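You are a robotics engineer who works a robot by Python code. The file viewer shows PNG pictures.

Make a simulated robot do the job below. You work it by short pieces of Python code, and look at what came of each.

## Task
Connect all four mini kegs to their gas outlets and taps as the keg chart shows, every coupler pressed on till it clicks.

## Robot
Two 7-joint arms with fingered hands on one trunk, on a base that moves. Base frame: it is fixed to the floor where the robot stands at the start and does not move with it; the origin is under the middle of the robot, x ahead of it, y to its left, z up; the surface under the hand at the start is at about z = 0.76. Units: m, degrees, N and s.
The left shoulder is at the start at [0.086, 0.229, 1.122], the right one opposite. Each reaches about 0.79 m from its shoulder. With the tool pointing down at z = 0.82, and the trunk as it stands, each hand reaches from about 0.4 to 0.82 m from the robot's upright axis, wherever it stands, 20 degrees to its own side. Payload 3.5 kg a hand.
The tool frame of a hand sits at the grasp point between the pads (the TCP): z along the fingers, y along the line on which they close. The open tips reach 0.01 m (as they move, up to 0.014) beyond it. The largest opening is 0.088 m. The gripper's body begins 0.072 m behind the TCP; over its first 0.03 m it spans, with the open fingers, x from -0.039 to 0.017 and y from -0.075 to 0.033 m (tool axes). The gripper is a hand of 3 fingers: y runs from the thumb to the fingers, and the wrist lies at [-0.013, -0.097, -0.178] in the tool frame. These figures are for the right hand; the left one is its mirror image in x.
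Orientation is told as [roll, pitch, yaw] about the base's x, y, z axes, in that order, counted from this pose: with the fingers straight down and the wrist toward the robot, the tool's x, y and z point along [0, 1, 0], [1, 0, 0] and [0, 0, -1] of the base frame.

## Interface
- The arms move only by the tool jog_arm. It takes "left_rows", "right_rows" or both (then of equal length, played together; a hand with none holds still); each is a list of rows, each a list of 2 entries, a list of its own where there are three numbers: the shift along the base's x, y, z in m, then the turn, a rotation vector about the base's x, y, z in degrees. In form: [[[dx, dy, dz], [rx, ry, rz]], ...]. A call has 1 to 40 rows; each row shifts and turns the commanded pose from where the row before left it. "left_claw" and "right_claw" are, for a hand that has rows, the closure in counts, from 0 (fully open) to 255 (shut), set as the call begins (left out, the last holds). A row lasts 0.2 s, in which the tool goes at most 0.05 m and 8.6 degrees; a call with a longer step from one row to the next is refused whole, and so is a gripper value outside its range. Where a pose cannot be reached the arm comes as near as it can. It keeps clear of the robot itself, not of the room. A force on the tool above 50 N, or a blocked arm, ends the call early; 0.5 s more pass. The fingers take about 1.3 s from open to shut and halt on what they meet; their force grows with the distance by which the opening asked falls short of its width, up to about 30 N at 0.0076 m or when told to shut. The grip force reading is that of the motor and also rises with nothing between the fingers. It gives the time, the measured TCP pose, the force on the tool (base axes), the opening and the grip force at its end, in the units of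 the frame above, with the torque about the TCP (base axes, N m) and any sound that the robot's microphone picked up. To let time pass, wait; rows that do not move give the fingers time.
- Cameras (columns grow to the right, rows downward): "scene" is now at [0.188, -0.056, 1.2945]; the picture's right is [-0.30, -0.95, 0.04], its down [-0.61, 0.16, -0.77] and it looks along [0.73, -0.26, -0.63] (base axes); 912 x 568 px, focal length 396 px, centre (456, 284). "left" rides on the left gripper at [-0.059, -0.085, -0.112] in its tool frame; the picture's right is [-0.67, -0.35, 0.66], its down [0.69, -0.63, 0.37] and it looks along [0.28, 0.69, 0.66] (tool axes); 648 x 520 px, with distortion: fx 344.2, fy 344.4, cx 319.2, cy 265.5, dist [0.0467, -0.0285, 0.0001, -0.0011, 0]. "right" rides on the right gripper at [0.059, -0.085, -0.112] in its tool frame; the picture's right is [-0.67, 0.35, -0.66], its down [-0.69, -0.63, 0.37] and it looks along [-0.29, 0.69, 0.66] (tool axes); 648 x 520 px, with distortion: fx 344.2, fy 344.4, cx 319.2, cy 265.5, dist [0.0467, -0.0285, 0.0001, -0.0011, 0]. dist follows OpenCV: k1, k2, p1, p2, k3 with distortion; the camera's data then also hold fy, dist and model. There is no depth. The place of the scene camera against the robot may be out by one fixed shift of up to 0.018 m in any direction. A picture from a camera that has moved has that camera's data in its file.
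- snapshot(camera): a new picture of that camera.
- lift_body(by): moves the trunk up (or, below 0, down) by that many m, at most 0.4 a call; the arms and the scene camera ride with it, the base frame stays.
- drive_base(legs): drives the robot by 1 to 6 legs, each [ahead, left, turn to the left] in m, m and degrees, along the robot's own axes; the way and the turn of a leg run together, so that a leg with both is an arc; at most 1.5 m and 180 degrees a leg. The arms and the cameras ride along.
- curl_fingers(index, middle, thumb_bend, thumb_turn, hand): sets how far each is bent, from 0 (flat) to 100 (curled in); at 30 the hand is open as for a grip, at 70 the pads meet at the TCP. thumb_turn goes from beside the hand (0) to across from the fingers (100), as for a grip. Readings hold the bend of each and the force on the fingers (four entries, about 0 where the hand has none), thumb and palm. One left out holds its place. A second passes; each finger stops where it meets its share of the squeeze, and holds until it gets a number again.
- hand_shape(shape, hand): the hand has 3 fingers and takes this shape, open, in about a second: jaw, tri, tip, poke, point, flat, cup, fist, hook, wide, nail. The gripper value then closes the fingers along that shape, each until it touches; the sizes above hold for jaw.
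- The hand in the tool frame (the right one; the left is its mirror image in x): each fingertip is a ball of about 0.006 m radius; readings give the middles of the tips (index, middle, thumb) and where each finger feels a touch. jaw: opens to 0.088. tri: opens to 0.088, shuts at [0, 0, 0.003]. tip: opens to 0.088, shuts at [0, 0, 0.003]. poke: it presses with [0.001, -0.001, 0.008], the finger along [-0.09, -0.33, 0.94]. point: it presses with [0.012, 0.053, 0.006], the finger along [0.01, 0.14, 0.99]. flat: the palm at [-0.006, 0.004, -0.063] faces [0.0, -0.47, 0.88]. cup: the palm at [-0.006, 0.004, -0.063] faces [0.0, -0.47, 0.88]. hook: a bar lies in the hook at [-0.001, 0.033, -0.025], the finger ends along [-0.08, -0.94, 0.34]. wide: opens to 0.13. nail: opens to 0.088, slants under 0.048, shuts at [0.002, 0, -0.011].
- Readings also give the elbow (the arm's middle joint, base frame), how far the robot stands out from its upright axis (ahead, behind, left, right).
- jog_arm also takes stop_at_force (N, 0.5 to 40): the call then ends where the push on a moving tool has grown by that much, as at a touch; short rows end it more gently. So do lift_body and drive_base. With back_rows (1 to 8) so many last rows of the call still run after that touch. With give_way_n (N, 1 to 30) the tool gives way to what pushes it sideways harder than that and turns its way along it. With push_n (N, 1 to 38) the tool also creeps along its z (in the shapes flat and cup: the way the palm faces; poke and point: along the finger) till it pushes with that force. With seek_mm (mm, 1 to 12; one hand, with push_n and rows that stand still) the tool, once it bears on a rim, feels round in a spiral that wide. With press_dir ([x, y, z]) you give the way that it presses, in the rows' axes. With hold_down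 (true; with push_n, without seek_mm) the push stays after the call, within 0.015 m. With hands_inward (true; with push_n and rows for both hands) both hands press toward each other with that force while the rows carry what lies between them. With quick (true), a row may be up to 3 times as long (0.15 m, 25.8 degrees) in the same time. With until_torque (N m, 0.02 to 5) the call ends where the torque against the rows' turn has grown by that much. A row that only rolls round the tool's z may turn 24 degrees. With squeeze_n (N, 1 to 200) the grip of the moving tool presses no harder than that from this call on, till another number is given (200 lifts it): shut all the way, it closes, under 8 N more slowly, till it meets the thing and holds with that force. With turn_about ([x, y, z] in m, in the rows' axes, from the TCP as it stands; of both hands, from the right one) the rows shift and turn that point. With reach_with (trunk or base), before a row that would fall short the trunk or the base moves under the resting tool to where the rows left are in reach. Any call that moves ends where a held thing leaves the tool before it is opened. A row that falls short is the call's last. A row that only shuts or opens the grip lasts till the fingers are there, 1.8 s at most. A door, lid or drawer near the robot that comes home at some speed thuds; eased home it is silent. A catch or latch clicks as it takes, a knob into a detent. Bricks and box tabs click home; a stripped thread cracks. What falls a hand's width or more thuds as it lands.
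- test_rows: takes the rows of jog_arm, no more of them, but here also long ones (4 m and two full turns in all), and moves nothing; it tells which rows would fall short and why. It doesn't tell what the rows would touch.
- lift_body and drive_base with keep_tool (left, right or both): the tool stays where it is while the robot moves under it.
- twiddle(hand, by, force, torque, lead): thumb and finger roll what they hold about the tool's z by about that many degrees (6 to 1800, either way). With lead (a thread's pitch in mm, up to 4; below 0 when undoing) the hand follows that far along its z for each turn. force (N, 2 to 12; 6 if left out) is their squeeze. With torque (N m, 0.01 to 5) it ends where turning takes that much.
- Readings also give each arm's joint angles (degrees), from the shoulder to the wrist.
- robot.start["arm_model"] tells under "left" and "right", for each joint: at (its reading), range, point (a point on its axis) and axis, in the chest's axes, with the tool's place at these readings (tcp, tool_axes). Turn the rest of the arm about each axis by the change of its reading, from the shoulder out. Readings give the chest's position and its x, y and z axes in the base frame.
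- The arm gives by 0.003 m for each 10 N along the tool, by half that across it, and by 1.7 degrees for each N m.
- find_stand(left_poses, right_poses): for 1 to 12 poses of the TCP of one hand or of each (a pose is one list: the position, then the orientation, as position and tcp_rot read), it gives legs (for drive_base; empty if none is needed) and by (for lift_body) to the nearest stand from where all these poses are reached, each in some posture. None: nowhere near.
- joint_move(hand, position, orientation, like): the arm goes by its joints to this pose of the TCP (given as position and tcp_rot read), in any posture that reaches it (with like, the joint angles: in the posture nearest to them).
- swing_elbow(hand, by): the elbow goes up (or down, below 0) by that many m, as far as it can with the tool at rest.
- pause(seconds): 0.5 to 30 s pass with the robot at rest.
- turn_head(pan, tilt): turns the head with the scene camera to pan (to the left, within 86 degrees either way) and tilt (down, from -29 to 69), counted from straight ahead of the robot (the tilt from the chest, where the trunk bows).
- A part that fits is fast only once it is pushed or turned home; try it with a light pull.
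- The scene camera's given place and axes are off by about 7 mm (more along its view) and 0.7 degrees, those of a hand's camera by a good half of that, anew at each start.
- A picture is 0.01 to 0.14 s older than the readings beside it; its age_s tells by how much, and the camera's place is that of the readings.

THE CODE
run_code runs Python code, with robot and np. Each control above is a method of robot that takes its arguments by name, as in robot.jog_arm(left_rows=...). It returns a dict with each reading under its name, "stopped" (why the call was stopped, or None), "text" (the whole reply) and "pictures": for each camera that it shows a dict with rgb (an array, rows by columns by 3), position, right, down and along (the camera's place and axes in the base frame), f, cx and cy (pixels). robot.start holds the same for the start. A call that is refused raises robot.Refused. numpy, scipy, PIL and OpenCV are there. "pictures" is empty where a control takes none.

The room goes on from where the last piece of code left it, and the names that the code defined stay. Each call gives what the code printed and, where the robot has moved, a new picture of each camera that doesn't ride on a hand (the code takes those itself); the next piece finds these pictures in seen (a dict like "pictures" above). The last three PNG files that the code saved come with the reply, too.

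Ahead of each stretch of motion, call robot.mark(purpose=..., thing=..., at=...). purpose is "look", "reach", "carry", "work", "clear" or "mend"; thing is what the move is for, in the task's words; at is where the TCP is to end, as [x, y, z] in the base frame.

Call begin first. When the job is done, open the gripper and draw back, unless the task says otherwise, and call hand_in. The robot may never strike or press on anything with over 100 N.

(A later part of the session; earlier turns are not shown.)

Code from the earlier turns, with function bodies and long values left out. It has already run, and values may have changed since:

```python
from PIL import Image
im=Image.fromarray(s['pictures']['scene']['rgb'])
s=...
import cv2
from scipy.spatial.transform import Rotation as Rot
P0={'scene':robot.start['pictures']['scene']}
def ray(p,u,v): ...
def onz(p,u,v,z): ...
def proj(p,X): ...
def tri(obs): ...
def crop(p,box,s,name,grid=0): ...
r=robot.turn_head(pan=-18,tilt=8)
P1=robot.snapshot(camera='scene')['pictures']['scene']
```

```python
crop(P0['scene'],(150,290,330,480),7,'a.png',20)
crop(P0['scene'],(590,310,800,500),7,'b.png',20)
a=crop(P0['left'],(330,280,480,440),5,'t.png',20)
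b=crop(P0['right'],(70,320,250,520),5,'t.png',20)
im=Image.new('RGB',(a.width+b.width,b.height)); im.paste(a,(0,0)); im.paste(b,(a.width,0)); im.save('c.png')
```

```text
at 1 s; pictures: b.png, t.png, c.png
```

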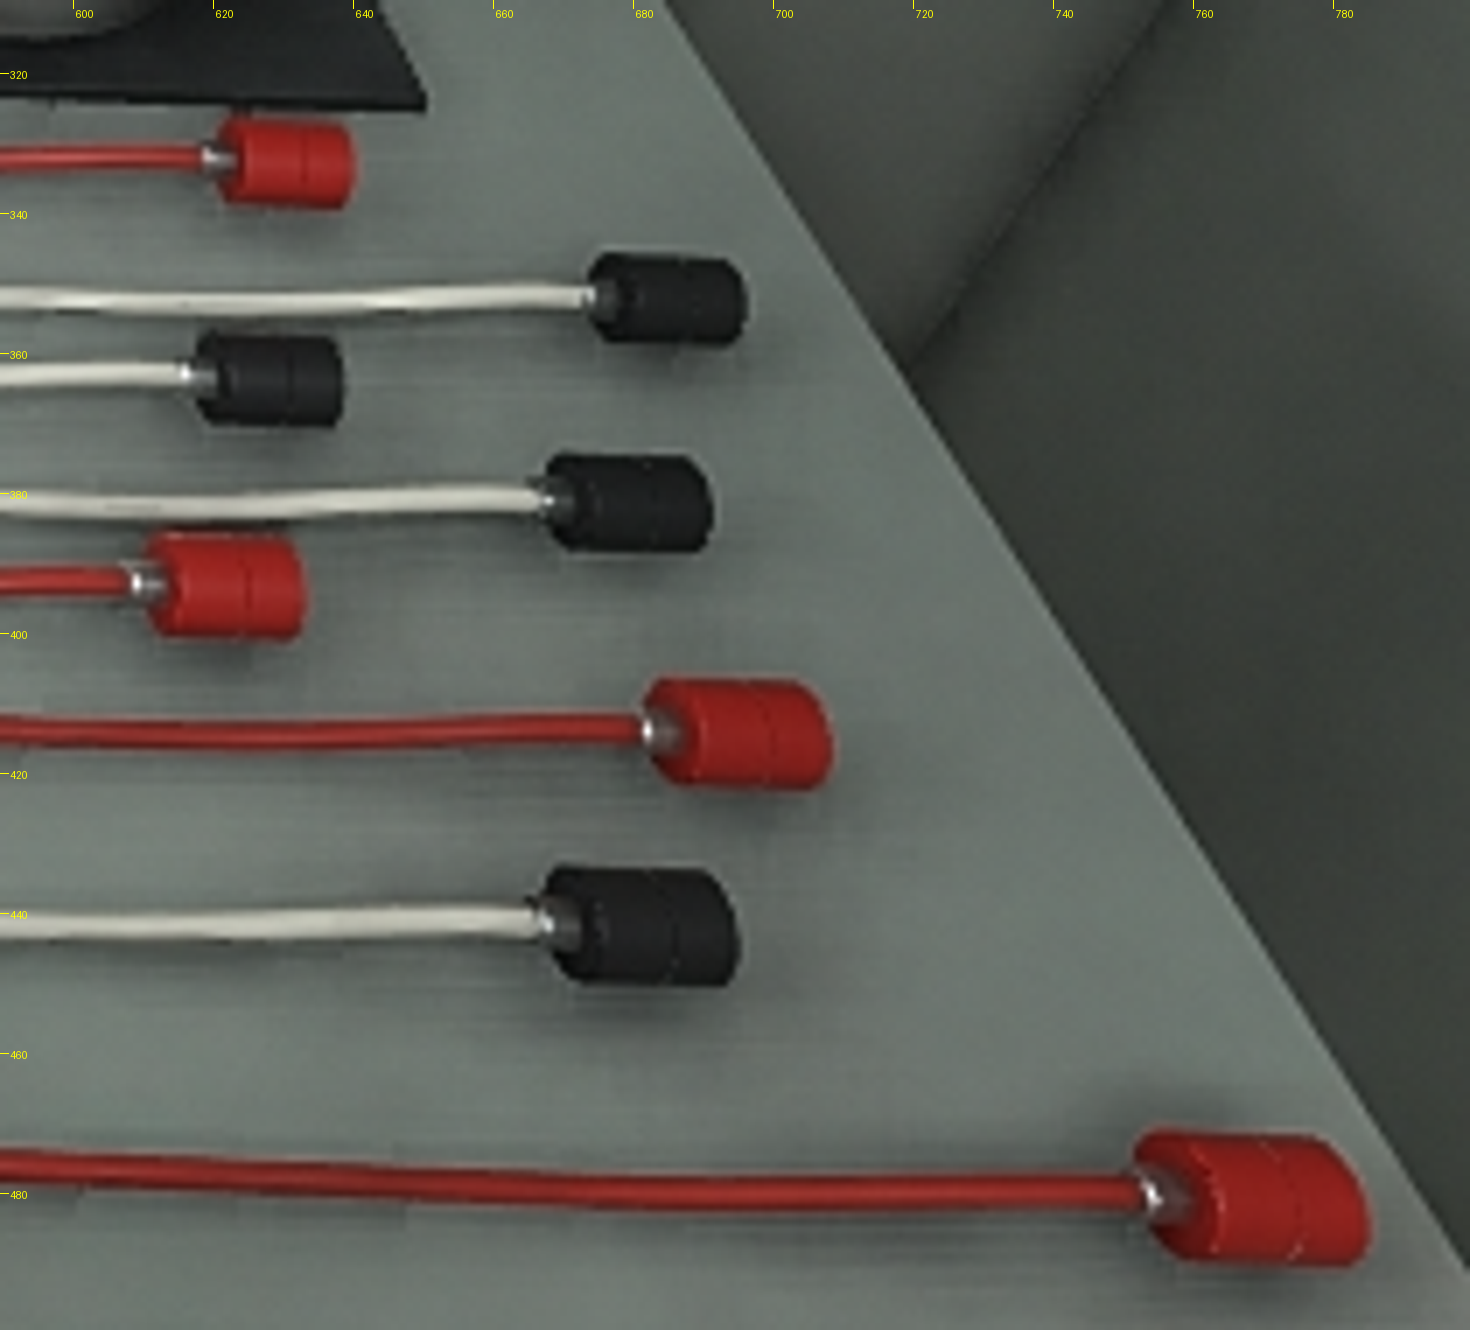

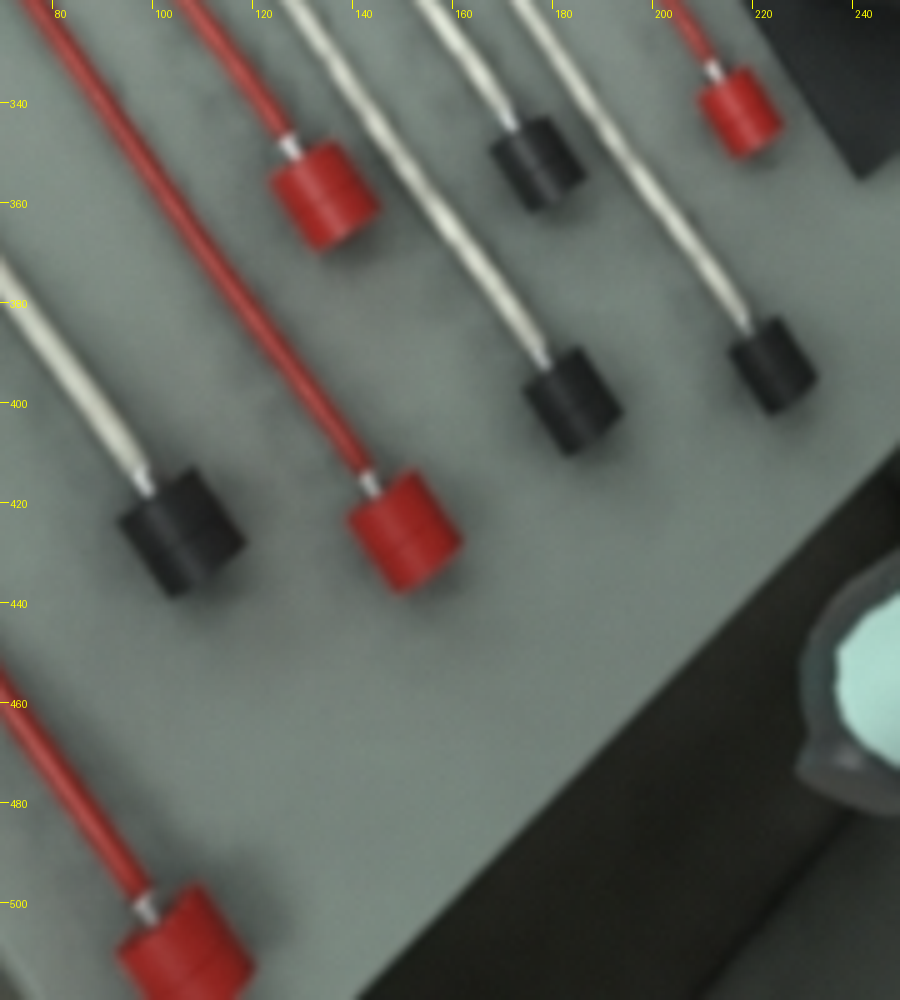

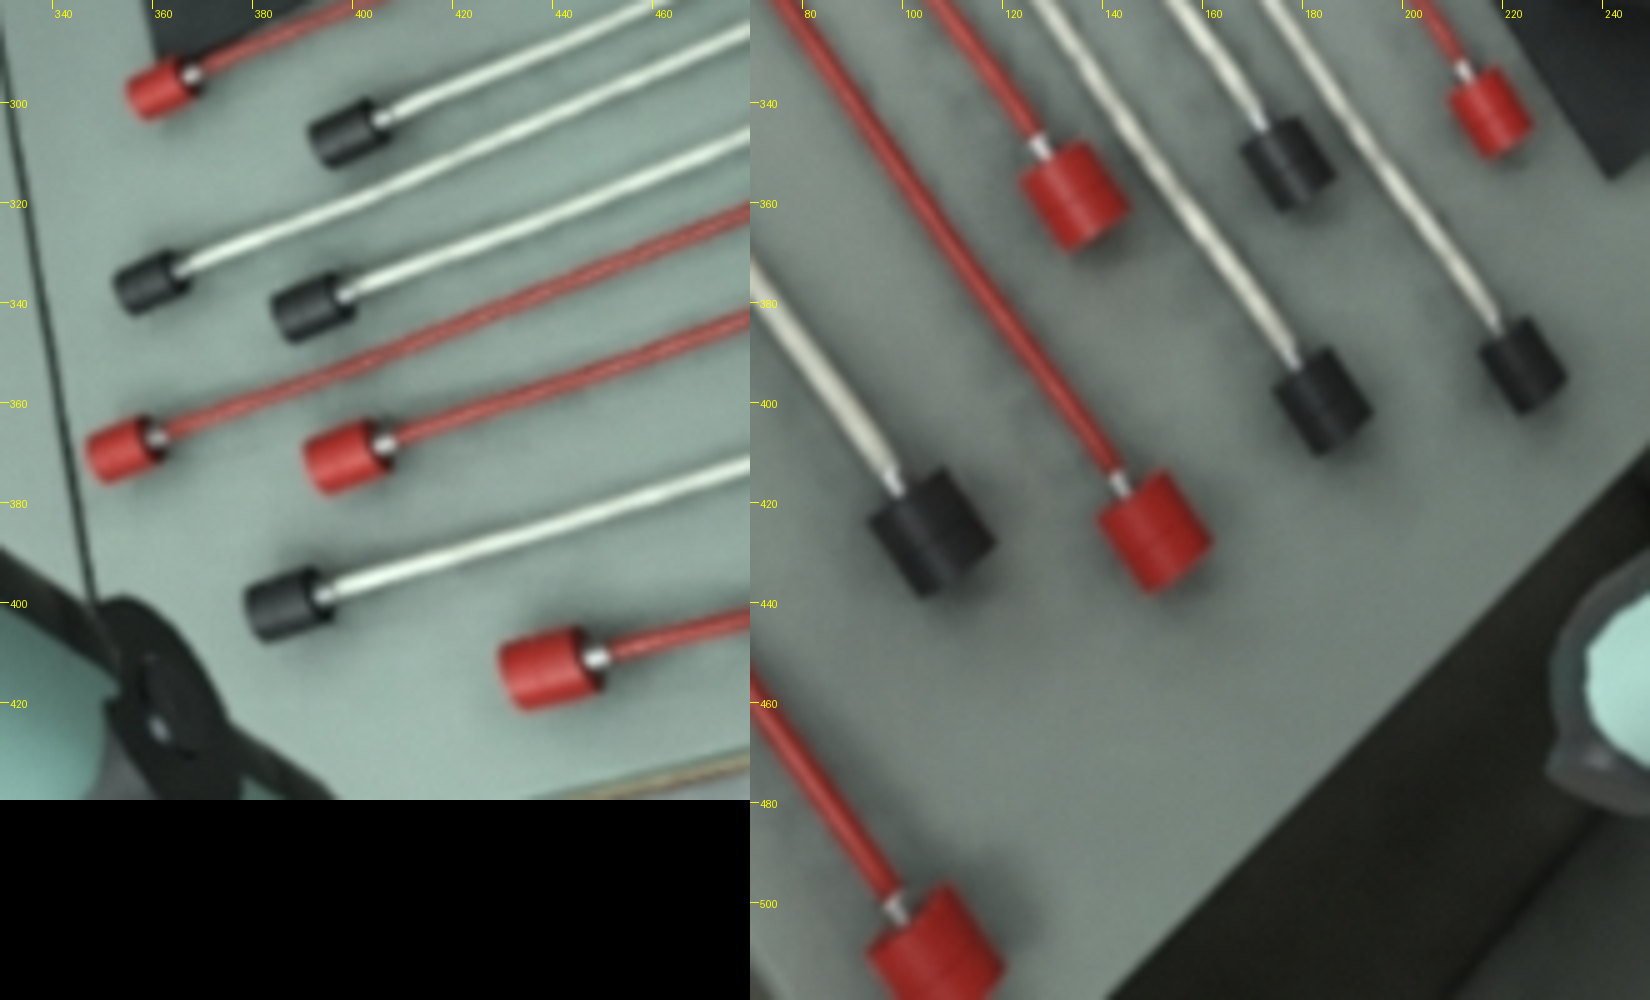

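View /workdir/runs/start0/a.png

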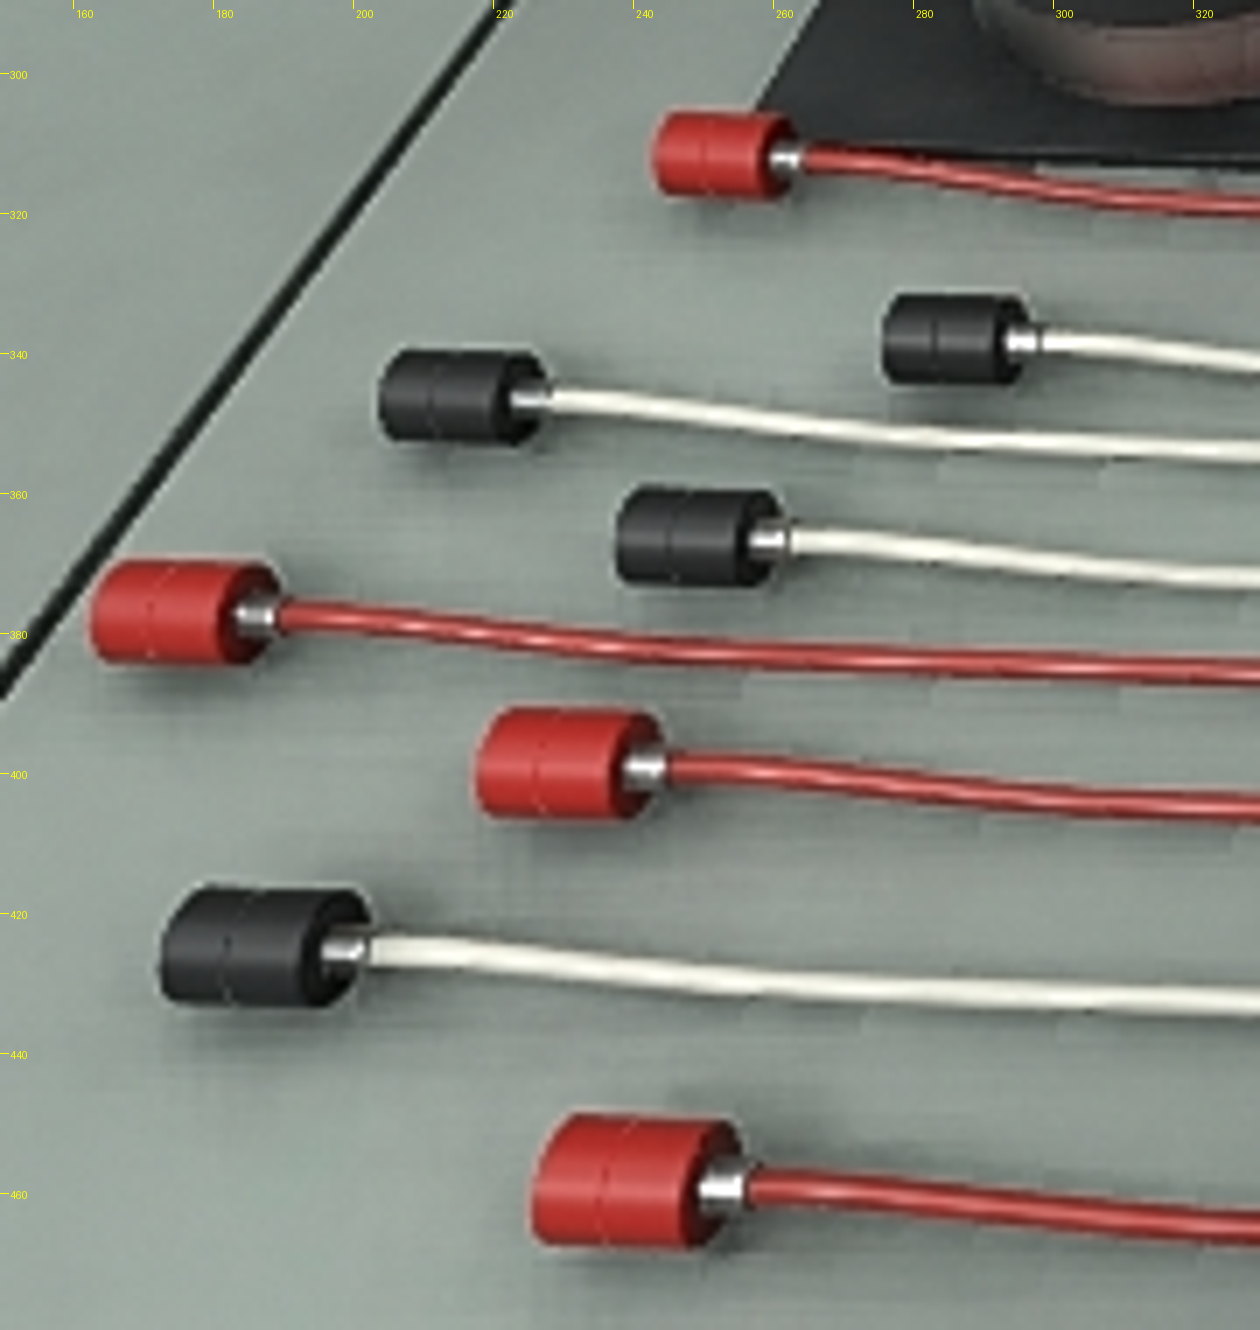

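```python
from scipy.optimize import least_squares
def C(box,s,d): return {k:(box[0]+x/s-.5,box[1]+y/s-.5) for k,(x,y) in d.items()}
O={'scene':{},'left':{},'right':{}}
O['scene'].update(C((250,120),4,dict(G1c=(192,90),G2c=(350,96),G3c=(507,103),G4c=(664,109),TAc=(1019,122),TBc=(1174,129),TCc=(1330,135),TDc=(1485,142),
 G1=(186,57),G2=(345,63),G3=(504,69),G4=(662,75),TA=(1021,88),TB=(1179,95),TC=(1337,102),TD=(1493,109),
 CRc=(125,331),CR=(118,296),CBc=(289,338),CB=(283,302),GRc=(544,349),GR=(541,313),GBc=(707,355),GB=(707,319),SRc=(960,366),SR=(963,331),SBc=(1122,371),SB=(1127,335),MRc=(1375,381),MR=(1384,346),MBc=(1535,386),MB=(1545,352))))
O['left'].update(C((260,0),4,dict(G1c=(163,654),G2c=(267,561),G3c=(385,462),G4c=(516,348),TAc=(882,33),CRc=(270,886),CBc=(381,805),GRc=(581,668),GBc=(730,563),SRc=(1003,370),SBc=(1209,224),
 G1=(148,637),G2=(252,544),G3=(371,443),G4=(501,324),CR=(256,870),CB=(364,789),GR=(566,645),GB=(716,538),SR=(989,341),SB=(1197,192))))
O['right'].update(C((100,0),4,dict(G3c=(526,116),G4c=(614,259),TAc=(807,572),TBc=(888,707),TCc=(967,839),GRc=(268,252),GBc=(360,400),SRc=(503,625),SBc=(593,767),MRc=(726,980),MBc=(811,1113),
 G3=(541,91),G4=(630,236),TA=(820,554),TB=(901,690),TC=(983,825),GR=(280,226),GB=(376,373),SR=(516,606),SB=(608,747),MR=(745,967),MB=(830,1103))))
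O['scene'].update(C((150,290),7,dict(L1=(637,1181),L2=(266,947),L3=(570,763),L4=(186,612),L5=(698,536),L6=(463,397),L7=(956,340),L8=(723,155))))
O['scene'].update(C((590,310),7,dict(R1=(1253,1197),R2=(641,926),R3=(738,734),R4=(226,586),R5=(629,503),R6=(269,380),R7=(667,300),R8=(286,163))))
O['left'].update(C((330,280),5,dict(L1=(552,669),L2=(290,604),L3=(349,456),L4=(126,450),L5=(313,308),L6=(152,283),L7=(349,134),L8=(163,89))))
O['right'].update(C((70,320),5,dict(R2=(182,532),R3=(405,532),R4=(325,196),R5=(573,402),R6=(538,164),R7=(773,366),R8=(741,112))))
names=[k for k in O['scene'] if sum(k in O[c] for c in O)>=2]
X0={k:tri([(P0[c],*O[c][k]) for c in O if k in O[c]])[0] for k in names}
def corr(p,d):
    A=np.stack([p['right'],p['down'],p['along']],1)
    U,_,Vt=np.linalg.svd(A);A=U@Vt
    q=dict(p); q['position']=p['position']+A@d[:3]
    B=A@Rot.from_rotvec(d[3:]).as_matrix(); q['right'],q['down'],q['along']=B.T
    return q
cams=['scene','left','right']
sig={'scene':np.array([.01,.01,.012,.008,.008,.008]),'left':np.array([.0025]*3+[.005]*3),'right':np.array([.0025]*3+[.005]*3)}
def res(x):
    out=[];X=dict(zip(names,x[18:].reshape(-1,3)))
    for i,c in enumerate(cams):
        d=x[6*i:6*i+6];q=corr(P0[c],d);out+=list(d/sig[c])
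        for k in names:
            if k in O[c]: out+=list((proj(q,X[k])[0]-O[c][k])/0.5)
    zs=np.array([X[k][2] for k in names if k[0] in 'LR']);out+=list((zs-zs.mean())/0.001)
    for grp in (['G1c','G2c','G3c','G4c','TAc','TBc','TCc'],['CRc','CBc','GRc','GBc','SRc','SBc','MRc','MBc']):
        zs=np.array([X[k][2] for k in grp]);out+=list((zs-zs.mean())/0.0007)
    return np.array(out)
sol=least_squares(res,np.r_[np.zeros(18),np.array([X0[k] for k in names]).ravel()])
print(np.sqrt(np.mean(sol.fun**2)));print(np.round(sol.x[:18].reshape(3,6),4))
X=dict(zip(names,sol.x[18:].reshape(-1,3)))
DC={c:sol.x[6*i:6*i+6] for i,c in enumerate(cams)}
Q0={c:corr(P0[c],DC[c]) for c in cams}
X['R1']=onz(Q0['scene'],*O['scene']['R1'],X['R2'][2]);X['TD']=onz(Q0['scene'],*O['scene']['TD'],X['TC'][2]);X['TDc']=onz(Q0['scene'],*O['scene']['TDc'],X['TCc'][2])
for k in X: print(k,np.round(X[k],4))
for i in range(1,9):
    d=X['L%d'%i]-X['R%d'%i];print(i,np.linalg.norm(d),np.degrees(np.arctan2(-d[0],d[1])))
d=X['G1c']-X['TCc'];print(np.degrees(np.arctan2(-d[0],d[1])))
```

```text
0.4220979476606216
[[ 0.0084  0.0055 -0.0068  0.0021 -0.0171 -0.0022]
 [ 0.001  -0.      0.0022  0.0063 -0.0008  0.0037]
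 [ 0.0009 -0.0007 -0.0019 -0.0021 -0.0024 -0.0024]]
G1c [9.9360e-01 2.0000e-04 1.0132e+00]
G2c [ 0.9726 -0.0723  1.0131]
G3c [ 0.9477 -0.144   1.0132]
G4c [ 0.9252 -0.2163  1.0132]
TAc [ 0.8732 -0.3801  1.0135]
TBc [ 0.8512 -0.4524  1.0132]
TCc [ 0.8275 -0.5245  1.0133]
G1 [ 0.9866 -0.0016  1.0309]
G2 [ 0.9661 -0.0728  1.0303]
G3 [ 0.9448 -0.1445  1.0291]
G4 [ 0.9233 -0.2163  1.0292]
TA [ 0.868  -0.3777  1.0311]
TB [ 0.8436 -0.4485  1.0315]
TC [ 0.8218 -0.521   1.0307]
CRc [0.8592 0.0389 0.9582]
CR [0.8525 0.0361 0.9775]
CBc [ 0.8384 -0.0293  0.958 ]
CB [ 0.8358 -0.03    0.9755]
GRc [ 0.803  -0.1345  0.9581]
GR [ 0.8011 -0.1353  0.9752]
GBc [ 0.7807 -0.2021  0.9583]
GB [ 0.7784 -0.2024  0.9766]
SRc [ 0.7471 -0.3076  0.9583]
SR [ 0.7454 -0.3067  0.9751]
SBc [ 0.7259 -0.3758  0.9582]
SB [ 0.7239 -0.3738  0.9759]
MRc [ 0.6917 -0.4808  0.9583]
MR [ 0.6899 -0.4798  0.9756]
MBc [ 0.6711 -0.5487  0.9583]
MB [ 0.6695 -0.5472  0.9749]
L1 [0.5068 0.1209 0.7688]
L2 [0.5798 0.1974 0.7687]
L3 [0.6103 0.1445 0.7687]
L4 [0.6756 0.2313 0.7687]
L5 [0.6686 0.124  0.7688]
L6 [0.7291 0.1822 0.7687]
L7 [0.7185 0.0685 0.7686]
L8 [0.8041 0.1292 0.7687]
R2 [ 0.3632 -0.4765  0.7687]
R3 [ 0.3945 -0.5301  0.7686]
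R4 [ 0.458  -0.4428  0.7687]
R5 [ 0.4525 -0.5507  0.7686]
R6 [ 0.5073 -0.4901  0.7685]
R7 [ 0.5025 -0.6057  0.7686]
R8 [ 0.5696 -0.5395  0.7687]
R1 [ 0.2842 -0.5522  0.7687]
TD [ 0.7999 -0.5921  1.0307]
TDc [ 0.8028 -0.5958  1.0133]
1 0.708964401346752 -18.300034959477934
2 0.7079121490911924 -17.813694863563303
3 0.7082327061732832 -17.739520442602462
4 0.7083003947028698 -17.887593423737194
5 0.7084201787691061 -17.75680374187501
6 0.7079457176802257 -18.25770253407691
7 0.7079295840162599 -17.767321628432832
8 0.7086510150867984 -19.33058345145531
-17.5697798767116
at 1 s; pictures: none, as the robot has not moved
```

```python
TH=np.radians(-17.7)
U=np.array([np.cos(TH),np.sin(TH),0]);V=np.array([-np.sin(TH),np.cos(TH),0]);Z=np.array([0,0,1.])
T=np.stack([U,V,Z],1)
def tb(x): return T.T@np.array(x,float)
def bt(x): return T@np.array(x,float)
for k in X:
    if k[-1]=='c' or k[0] in 'LR': print(k,np.round(tb(X[k]),4))
S=Q0['scene']
for n,(u,v) in dict(fl=(82,484),fr=(809,507),br=(643,232),bl=(263,233),matFR=(650.5,324)).items(): print(n,np.round(tb(onz(S,u,v,0.757)),3))
print('chart BL',tb(tri([(S,267,83),(Q0['left'],247.5,135)])[0]))
print('chart BR',tb(tri([(S,474.5,91.5),(Q0['right'],340.5,88)])[0]))
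print('board BL',tb(tri([(S,479.5,134),(Q0['right'],316,120.5)])[0]))
print('board TL',tb(tri([(S,487,29),(Q0['right'],385,53)])[0]))
print('spout A',tb(tri([(S,508.5,89),(Q0['right'],349.5,108.5)])[0]))
print('handle A',tb(tri([(S,512,36),(Q0['right'],388,75)])[0]))
print('manif FL',tb(tri([(S,246,149),(Q0['left'],276,197)])[0]))
print('gas valve',tb(tri([(S,234,80),(Q0['left'],233,155)])[0]))
R0=np.array([[0,1,0],[1,0,0],[0,0,-1.]]).T
def rpy2R(o): return Rot.from_euler('xyz',o,degrees=True).as_matrix()@R0
def R2rpy(R): return Rot.from_matrix(R@R0.T).as_euler('xyz',degrees=True)
AM=robot.start['arm_model']
def fk(h,q,cp,cA,full=False):
    m=AM[h];Rm=np.eye(3);t=np.zeros(3);pts=[];axs=[]
    for i in range(7):
        a=np.array(m['axis'][i]);a/=np.linalg.norm(a);p=np.array(m['point'][i])
        pts.append(cp+cA@(Rm@p+t));axs.append(cA@Rm@a)
        Ri=Rot.from_rotvec(a*np.radians(q[i]-m['at'][i])).as_matrix()
        t=t+Rm@(p-Ri@p);Rm=Rm@Ri
    pos=cp+cA@(Rm@np.array(m['tcp'])+t);R=cA@Rm@np.array(m['tool_axes']).T
    return (pos,R,np.array(pts),np.array(axs)) if full else (pos,R)
cp0=np.array(robot.start['chest position']);cA0=np.array(robot.start['chest axes']).T
for h in ['left','right']:
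    p,R,pts,axs=fk(h,robot.start[h+'_joint angles'],cp0,cA0,True);print(p,R2rpy(R));print(np.round(pts,3));print(np.round((pts-p)@R,3))
```

```text
G1c [0.9465 0.3022 1.0132]
G2c [0.9485 0.2268 1.0131]
G3c [0.9466 0.1509 1.0132]
G4c [0.9472 0.0753 1.0132]
TAc [ 0.9474 -0.0966  1.0135]
TBc [ 0.9484 -0.1722  1.0132]
TCc [ 0.9478 -0.2481  1.0133]
CRc [0.8067 0.2983 0.9582]
CBc [0.8076 0.227  0.958 ]
GRc [0.8059 0.116  0.9581]
GBc [0.8052 0.0449 0.9583]
SRc [ 0.8052 -0.0659  0.9583]
SBc [ 0.8058 -0.1373  0.9582]
MRc [ 0.8052 -0.2478  0.9583]
MBc [ 0.8062 -0.3187  0.9583]
L1 [0.4461 0.2692 0.7688]
L2 [0.4923 0.3643 0.7687]
L3 [0.5375 0.3232 0.7687]
L4 [0.5733 0.4257 0.7687]
L5 [0.5992 0.3214 0.7688]
L6 [0.6392 0.3952 0.7687]
L7 [0.6637 0.2837 0.7686]
L8 [0.7268 0.3675 0.7687]
R2 [ 0.4909 -0.3436  0.7687]
R3 [ 0.537  -0.385   0.7686]
R4 [ 0.5709 -0.2826  0.7687]
R5 [ 0.5985 -0.387   0.7686]
R6 [ 0.6324 -0.3127  0.7685]
R7 [ 0.6628 -0.4243  0.7686]
R8 [ 0.7066 -0.3408  0.7687]
R1 [ 0.4387 -0.4397  0.7687]
TDc [ 0.9459 -0.3235  1.0133]
fl [0.412 0.461 0.757]
fr [ 0.411 -0.483  0.757]
br [ 1.091 -0.504  0.757]
bl [1.017 0.465 0.757]
matFR [ 0.744 -0.397  0.757]
chart BL [1.05819842 0.38350264 1.0893824 ]
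chart BR [ 1.06170576 -0.0365753   1.08938991]
board BL [ 1.05132845 -0.0521591   1.00834698]
board TL [ 1.05329572 -0.05246497  1.19883226]
spout A [ 0.99889196 -0.0977089   1.11137376]
handle A [ 1.01772955 -0.09566161  1.19457779]
manif FL [0.91428712 0.3886456  1.00793989]
gas valve [1.00254935 0.41806704 1.10490224]
[ 0.41724214 -0.00805494  1.27824231] [-0.84567183  0.59461696  0.21079592]
[[0.071 0.173 1.087]
 [0.087 0.23  1.121]
 [0.135 0.251 1.195]
 [0.251 0.272 1.371]
 [0.284 0.193 1.415]
 [0.322 0.007 1.457]
 [0.355 0.006 1.413]]
[[ 0.186 -0.343  0.192]
 [ 0.241 -0.328  0.157]
 [ 0.261 -0.281  0.082]
 [ 0.279 -0.166 -0.096]
 [ 0.199 -0.134 -0.138]
 [ 0.013 -0.097 -0.178]
 [ 0.013 -0.064 -0.134]]
[ 0.36327104 -0.41376892  1.28280483] [-1.11254812  0.24610419  0.26007878]
[[ 0.071 -0.173  1.087]
 [ 0.074 -0.24   1.087]
 [ 0.08  -0.322  1.124]
 [ 0.11  -0.502  1.234]
 [ 0.162 -0.495  1.314]
 [ 0.267 -0.423  1.461]
 [ 0.3   -0.424  1.417]]
[[ 0.246 -0.29   0.192]
 [ 0.179 -0.288  0.194]
 [ 0.096 -0.282  0.158]
 [-0.086 -0.253  0.052]
 [-0.081 -0.202 -0.029]
 [-0.013 -0.097 -0.178]
 [-0.013 -0.064 -0.134]]
at 1 s; pictures: none, as the robot has not moved
```

```python
from PIL import ImageDraw
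Q1=corr(P1,DC['scene'])
im=Image.fromarray(P1['rgb']).resize((1824,1136),Image.BICUBIC);d=ImageDraw.Draw(im)
for h in ['left','right']:
    p=np.array(r[h+'_position']);R=rpy2R(r[h+'_tcp_rot'])
    pm,Rm=fk(h,r[h+'_joint angles'],np.array(r['chest position']),np.array(r['chest axes']).T)
    print(h,p,pm)
    for t in r[h+'_fingertips']:
        for col,cam,w in (('red',Q1,p+R@t),('yellow',P1,p+R@t),('blue',Q1,pm+Rm@t)):
            u,v=(proj(cam,w)[0]+.5)*2;d.ellipse([u-4,v-4,u+4,v+4],outline=col,width=2)
im.save('a.png')
```

```text
left [ 0.3997 -0.029   1.2845] [ 0.41651941 -0.00690235  1.27843481]
right [ 0.3475 -0.4348  1.2826] [ 0.36374799 -0.41353507  1.28315724]
at 1 s; pictures: a.png
```

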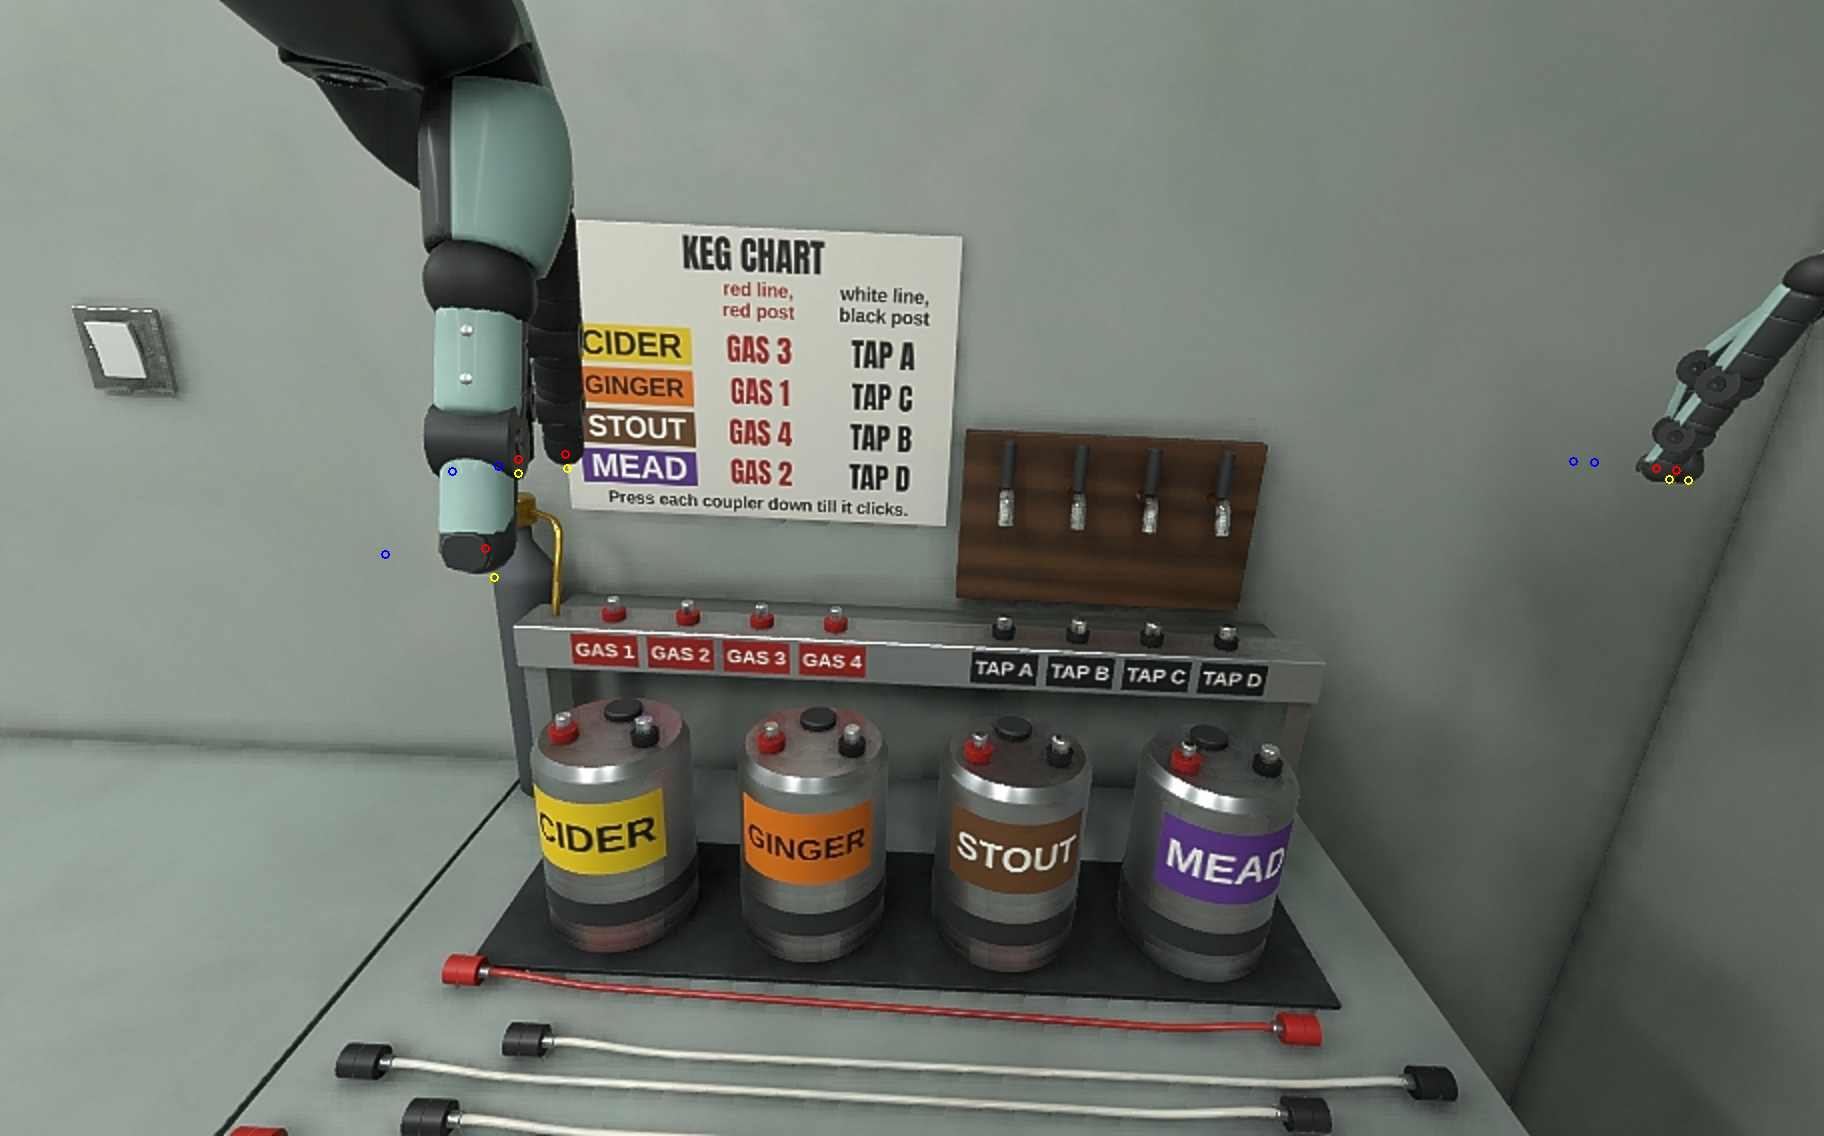

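```python
SG={'left':-1,'right':1}
def Rplace(h,psi,al):
    s=SG[h];psi=np.radians(psi);al=np.radians(al)
    f=np.cos(psi)*U+s*np.sin(psi)*V
    z=f*np.cos(al)-Z*np.sin(al);x=s*(f*np.sin(al)+Z*np.cos(al))
    return np.stack([x,np.cross(z,x),z],1)
def Rpick(h,al,be=0,yaw=0):
    s=SG[h];al=np.radians(al);a=-s*V
    z=-Z*np.cos(al)+a*np.sin(al);x=s*(-a*np.cos(al)-Z*np.sin(al))
    R=np.stack([x,np.cross(z,x),z],1)
    return Rot.from_rotvec(Z*np.radians(yaw)).as_matrix()@Rot.from_rotvec(-V*np.radians(be)).as_matrix()@R
def pose(p,R): return [list(map(float,np.round(p,4))),list(map(float,np.round(R2rpy(R),2)))]
PAIRS=dict(a=('G1','GR'),b=('G2','MR'),c=('CR','G3'),d=('G4','SR'),e=('CB','TA'),f=('SB','TB'),g=('GB','TC'),h=('MB','TD'))
for al in (20,35):
  for psi in (30,55):
    for k,(l,r_) in PAIRS.items():
        try:
            a=robot.find_stand(left_poses=[pose(X[l+'c']+0.03*Z,Rplace('left',psi,al))],right_poses=[pose(X[r_+'c']+0.03*Z,Rplace('right',psi,al))])
            print(al,psi,k,{q:w for q,w in a.items() if q not in('text','pictures','stopped')})
        except Exception as e: print(e)
print(a['text'])
```

```text
a pose must be a list of 6 entries
a pose must be a list of 6 entries
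a pose must be a list of 6 entries
a pose must be a list of 6 entries
a pose must be a list of 6 entries
a pose must be a list of 6 entries
a pose must be a list of 6 entries
a pose must be a list of 6 entries
a pose must be a list of 6 entries
a pose must be a list of 6 entries
a pose must be a list of 6 entries
a pose must be a list of 6 entries
a pose must be a list of 6 entries
a pose must be a list of 6 entries
a pose must be a list of 6 entries
a pose must be a list of 6 entries
a pose must be a list of 6 entries
a pose must be a list of 6 entries
a pose must be a list of 6 entries
a pose must be a list of 6 entries
a pose must be a list of 6 entries
a pose must be a list of 6 entries
a pose must be a list of 6 entries
a pose must be a list of 6 entries
a pose must be a list of 6 entries
a pose must be a list of 6 entries
a pose must be a list of 6 entries
a pose must be a list of 6 entries
a pose must be a list of 6 entries
a pose must be a list of 6 entries
a pose must be a list of 6 entries
a pose must be a list of 6 entries
Traceback (most recent call last):
  File "code8", line 22, in <module>
    print(a['text'])
          ~^^^^^^^^
TypeError: 'Image' object is not subscriptable
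at 1 s; pictures: none, as the robot has not moved
```

```python
def pose(p,R): return list(map(float,np.round(p,4)))+list(map(float,np.round(R2rpy(R),2)))
import time
t0=time.time()
for al,psi in ((25,40),):
    for k,(l,r_) in PAIRS.items():
        try:
            a=robot.find_stand(left_poses=[pose(X[l+'c']+0.03*Z,Rplace('left',psi,al))],right_poses=[pose(X[r_+'c']+0.03*Z,Rplace('right',psi,al))])
            print(al,psi,k,a['text'])
        except Exception as e: print(e)
print(time.time()-t0)
for i in (1,4,8):
    a=robot.find_stand(left_poses=[pose(X['L%d'%i],Rpick('left',25))],right_poses=[pose(X['R%d'%i],Rpick('right',25))]);print(i,a['text'])
```

```text
25 40 a legs: [[0.15, -0.075, 0.0], [0.0, 0.0, -15.0]]
by: -0.1
25 40 b legs: [[0.15, -0.075, 0.0], [0.0, 0.0, -15.0]]
by: -0.1
25 40 c legs: [[0.15, 0.075, 0.0]]
by: -0.1
25 40 d legs: [[0.15, -0.075, 0.0], [0.0, 0.0, -15.0]]
by: -0.1
25 40 e legs: [[0.15, 0.075, 0.0]]
by: -0.1
25 40 f legs: [[0.15, -0.075, 0.0], [0.0, 0.0, -15.0]]
by: -0.1
25 40 g legs: [[0.075, -0.15, 0.0]]
by: -0.1
25 40 h legs: [[0.075, -0.3, 0.0], [0.0, 0.0, -15.0]]
by: -0.1
4.1541502475738525
1 legs: []
by: 0.0
4 legs: []
by: -0.1
8 legs: [[0.15, 0.075, 0.0]]
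by: -0.1
at 1 s; pictures: scene
```

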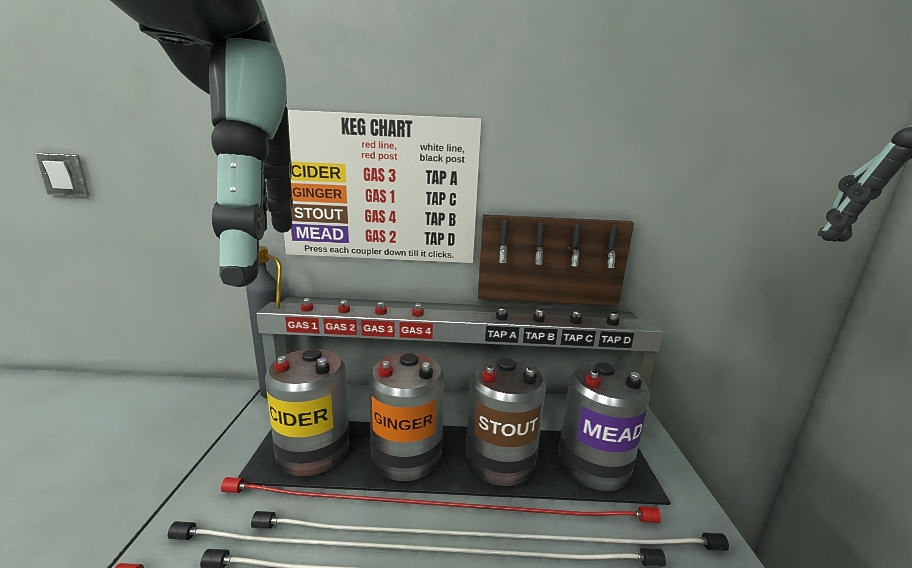

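```python
def onu(p,u_,v_,uu):
    o,d=ray(p,u_,v_);return o+d*(uu-o@U)/(d@U)
print('corner',tb(onu(S,912,88,1.06)),tb(onu(S,725,358,1.06)))
for z in (0,0.3,0.6): print('white thing',z,tb(onz(S,828,567,z)),tb(onz(S,911,523,z)))
print('shelf edge',tb(tri([(S,205,557),(Q0['left'],470,452)])[0]))
for uu in (0.41,0.45): print(tb(onu(S,205,557,uu)),tb(onu(S,690,565,uu)))
# hose sag of line 1 and 2
rgb=P0['scene']['rgb'].astype(float)
red=np.clip(rgb[...,0]-rgb[...,1]-10,0,None)
pts=[]
for u in range(260,750,6):
    v0=int(459+(u-256)*0.043);w=red[v0-7:v0+9,u];v=(w*np.arange(v0-7,v0+9)).sum()/w.sum();pts.append((u,v))
nrm=np.cross(X['L1']-X['R1'],Z);nrm/=np.linalg.norm(nrm)
for u,v in pts[::2]:
    o,d=ray(S,u,v);p=o+d*((X['L1']-o)@nrm)/(d@nrm);print(np.round([np.linalg.norm(p-X['L1']),p[2]],4),end=' ')
```

```text
corner [ 1.06       -0.90808567  1.12933941] [ 1.06       -0.91688276  0.30798267]
white thing 0 [ 0.56510637 -1.10074896  0.        ] [ 0.68803115 -1.44835425  0.        ]
white thing 0.3 [ 0.47759793 -0.84680371  0.3       ] [ 0.57204399 -1.11387719  0.3       ]
white thing 0.6 [ 0.39008949 -0.59285845  0.6       ] [ 0.45605683 -0.77940012  0.6       ]
shelf edge [0.38143066 0.30909586 0.63238757]
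[0.41       0.39906071 0.49141015] [ 0.41       -0.42231382  0.52187925]
[0.45       0.47159699 0.34703352] [ 0.45       -0.49736565  0.38297744]
[0.0262 0.7688] [0.0421 0.7686] [0.0577 0.7661] [0.0735 0.7644] [0.0893 0.7625] [0.1053 0.7612] [0.1215 0.7606] [0.1377 0.7607] [0.1539 0.7605] [0.1701 0.7607] [0.1863 0.7604] [0.2025 0.7606] [0.2187 0.7604] [0.235  0.7606] [0.2512 0.7603] [0.2674 0.7608] [0.2837 0.7603] [0.2999 0.7607] [0.3162 0.7603] [0.3324 0.7608] [0.3487 0.7606] [0.3649 0.7608] [0.3813 0.7605] [0.3975 0.7606] [0.4138 0.7604] [0.4301 0.7603] [0.4465 0.7601] [0.4627 0.7603] [0.479  0.7602] [0.4953 0.7603] [0.5116 0.7603] [0.5279 0.7603] [0.5443 0.7599] [0.5607 0.7598] [0.577  0.7597] [0.5933 0.76  ] [0.6093 0.7607] [0.6248 0.7624] [0.6402 0.7643] [0.6555 0.7663] [0.6709 0.7679]
at 1 s; pictures: none, as the robot has not moved
```

```python
robot.mark(purpose='look',thing='lines and bench edge',at=[0.40,-0.03,1.28])
r=robot.turn_head(pan=0,tilt=44)
P2=robot.snapshot(camera='scene')['pictures']['scene']
print({a:b for a,b in P2.items() if a!='rgb'})
```

```text
{'position': array([ 0.1751, -0.0202,  1.2679]), 'right': array([ 0.001 , -0.9999, -0.0163]), 'down': array([-0.8198,  0.0085, -0.5726]), 'along': array([ 0.5726,  0.0139, -0.8197]), 'f': 396.2, 'cx': 456.0, 'cy': 284.0, 'age_s': 0.107}
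at 3 s; pictures: scene
```

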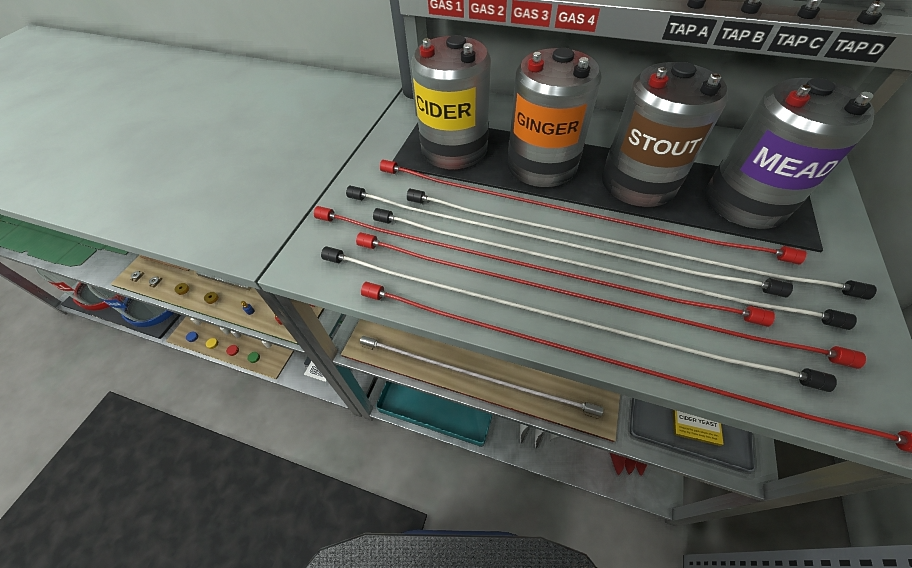

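```python
robot.mark(purpose='look',thing='rack beside the bench',at=[0.35,-0.43,1.28])
r=robot.turn_head(pan=-75,tilt=30)
P3=robot.snapshot(camera='scene')['pictures']['scene']
print({a:b for a,b in P3.items() if a!='rgb'})
crop(P3,(0,0,912,568),2,'a.png',50)
```

```text
{'position': array([ 0.11  , -0.1302,  1.3056]), 'right': array([-0.9472, -0.264 ,  0.1818]), 'down': array([-0.295 ,  0.4956, -0.8169]), 'along': array([ 0.1256, -0.8275, -0.5473]), 'f': 396.2, 'cx': 456.0, 'cy': 284.0, 'age_s': 0.104}
at 5 s; pictures: scene, a.png
```

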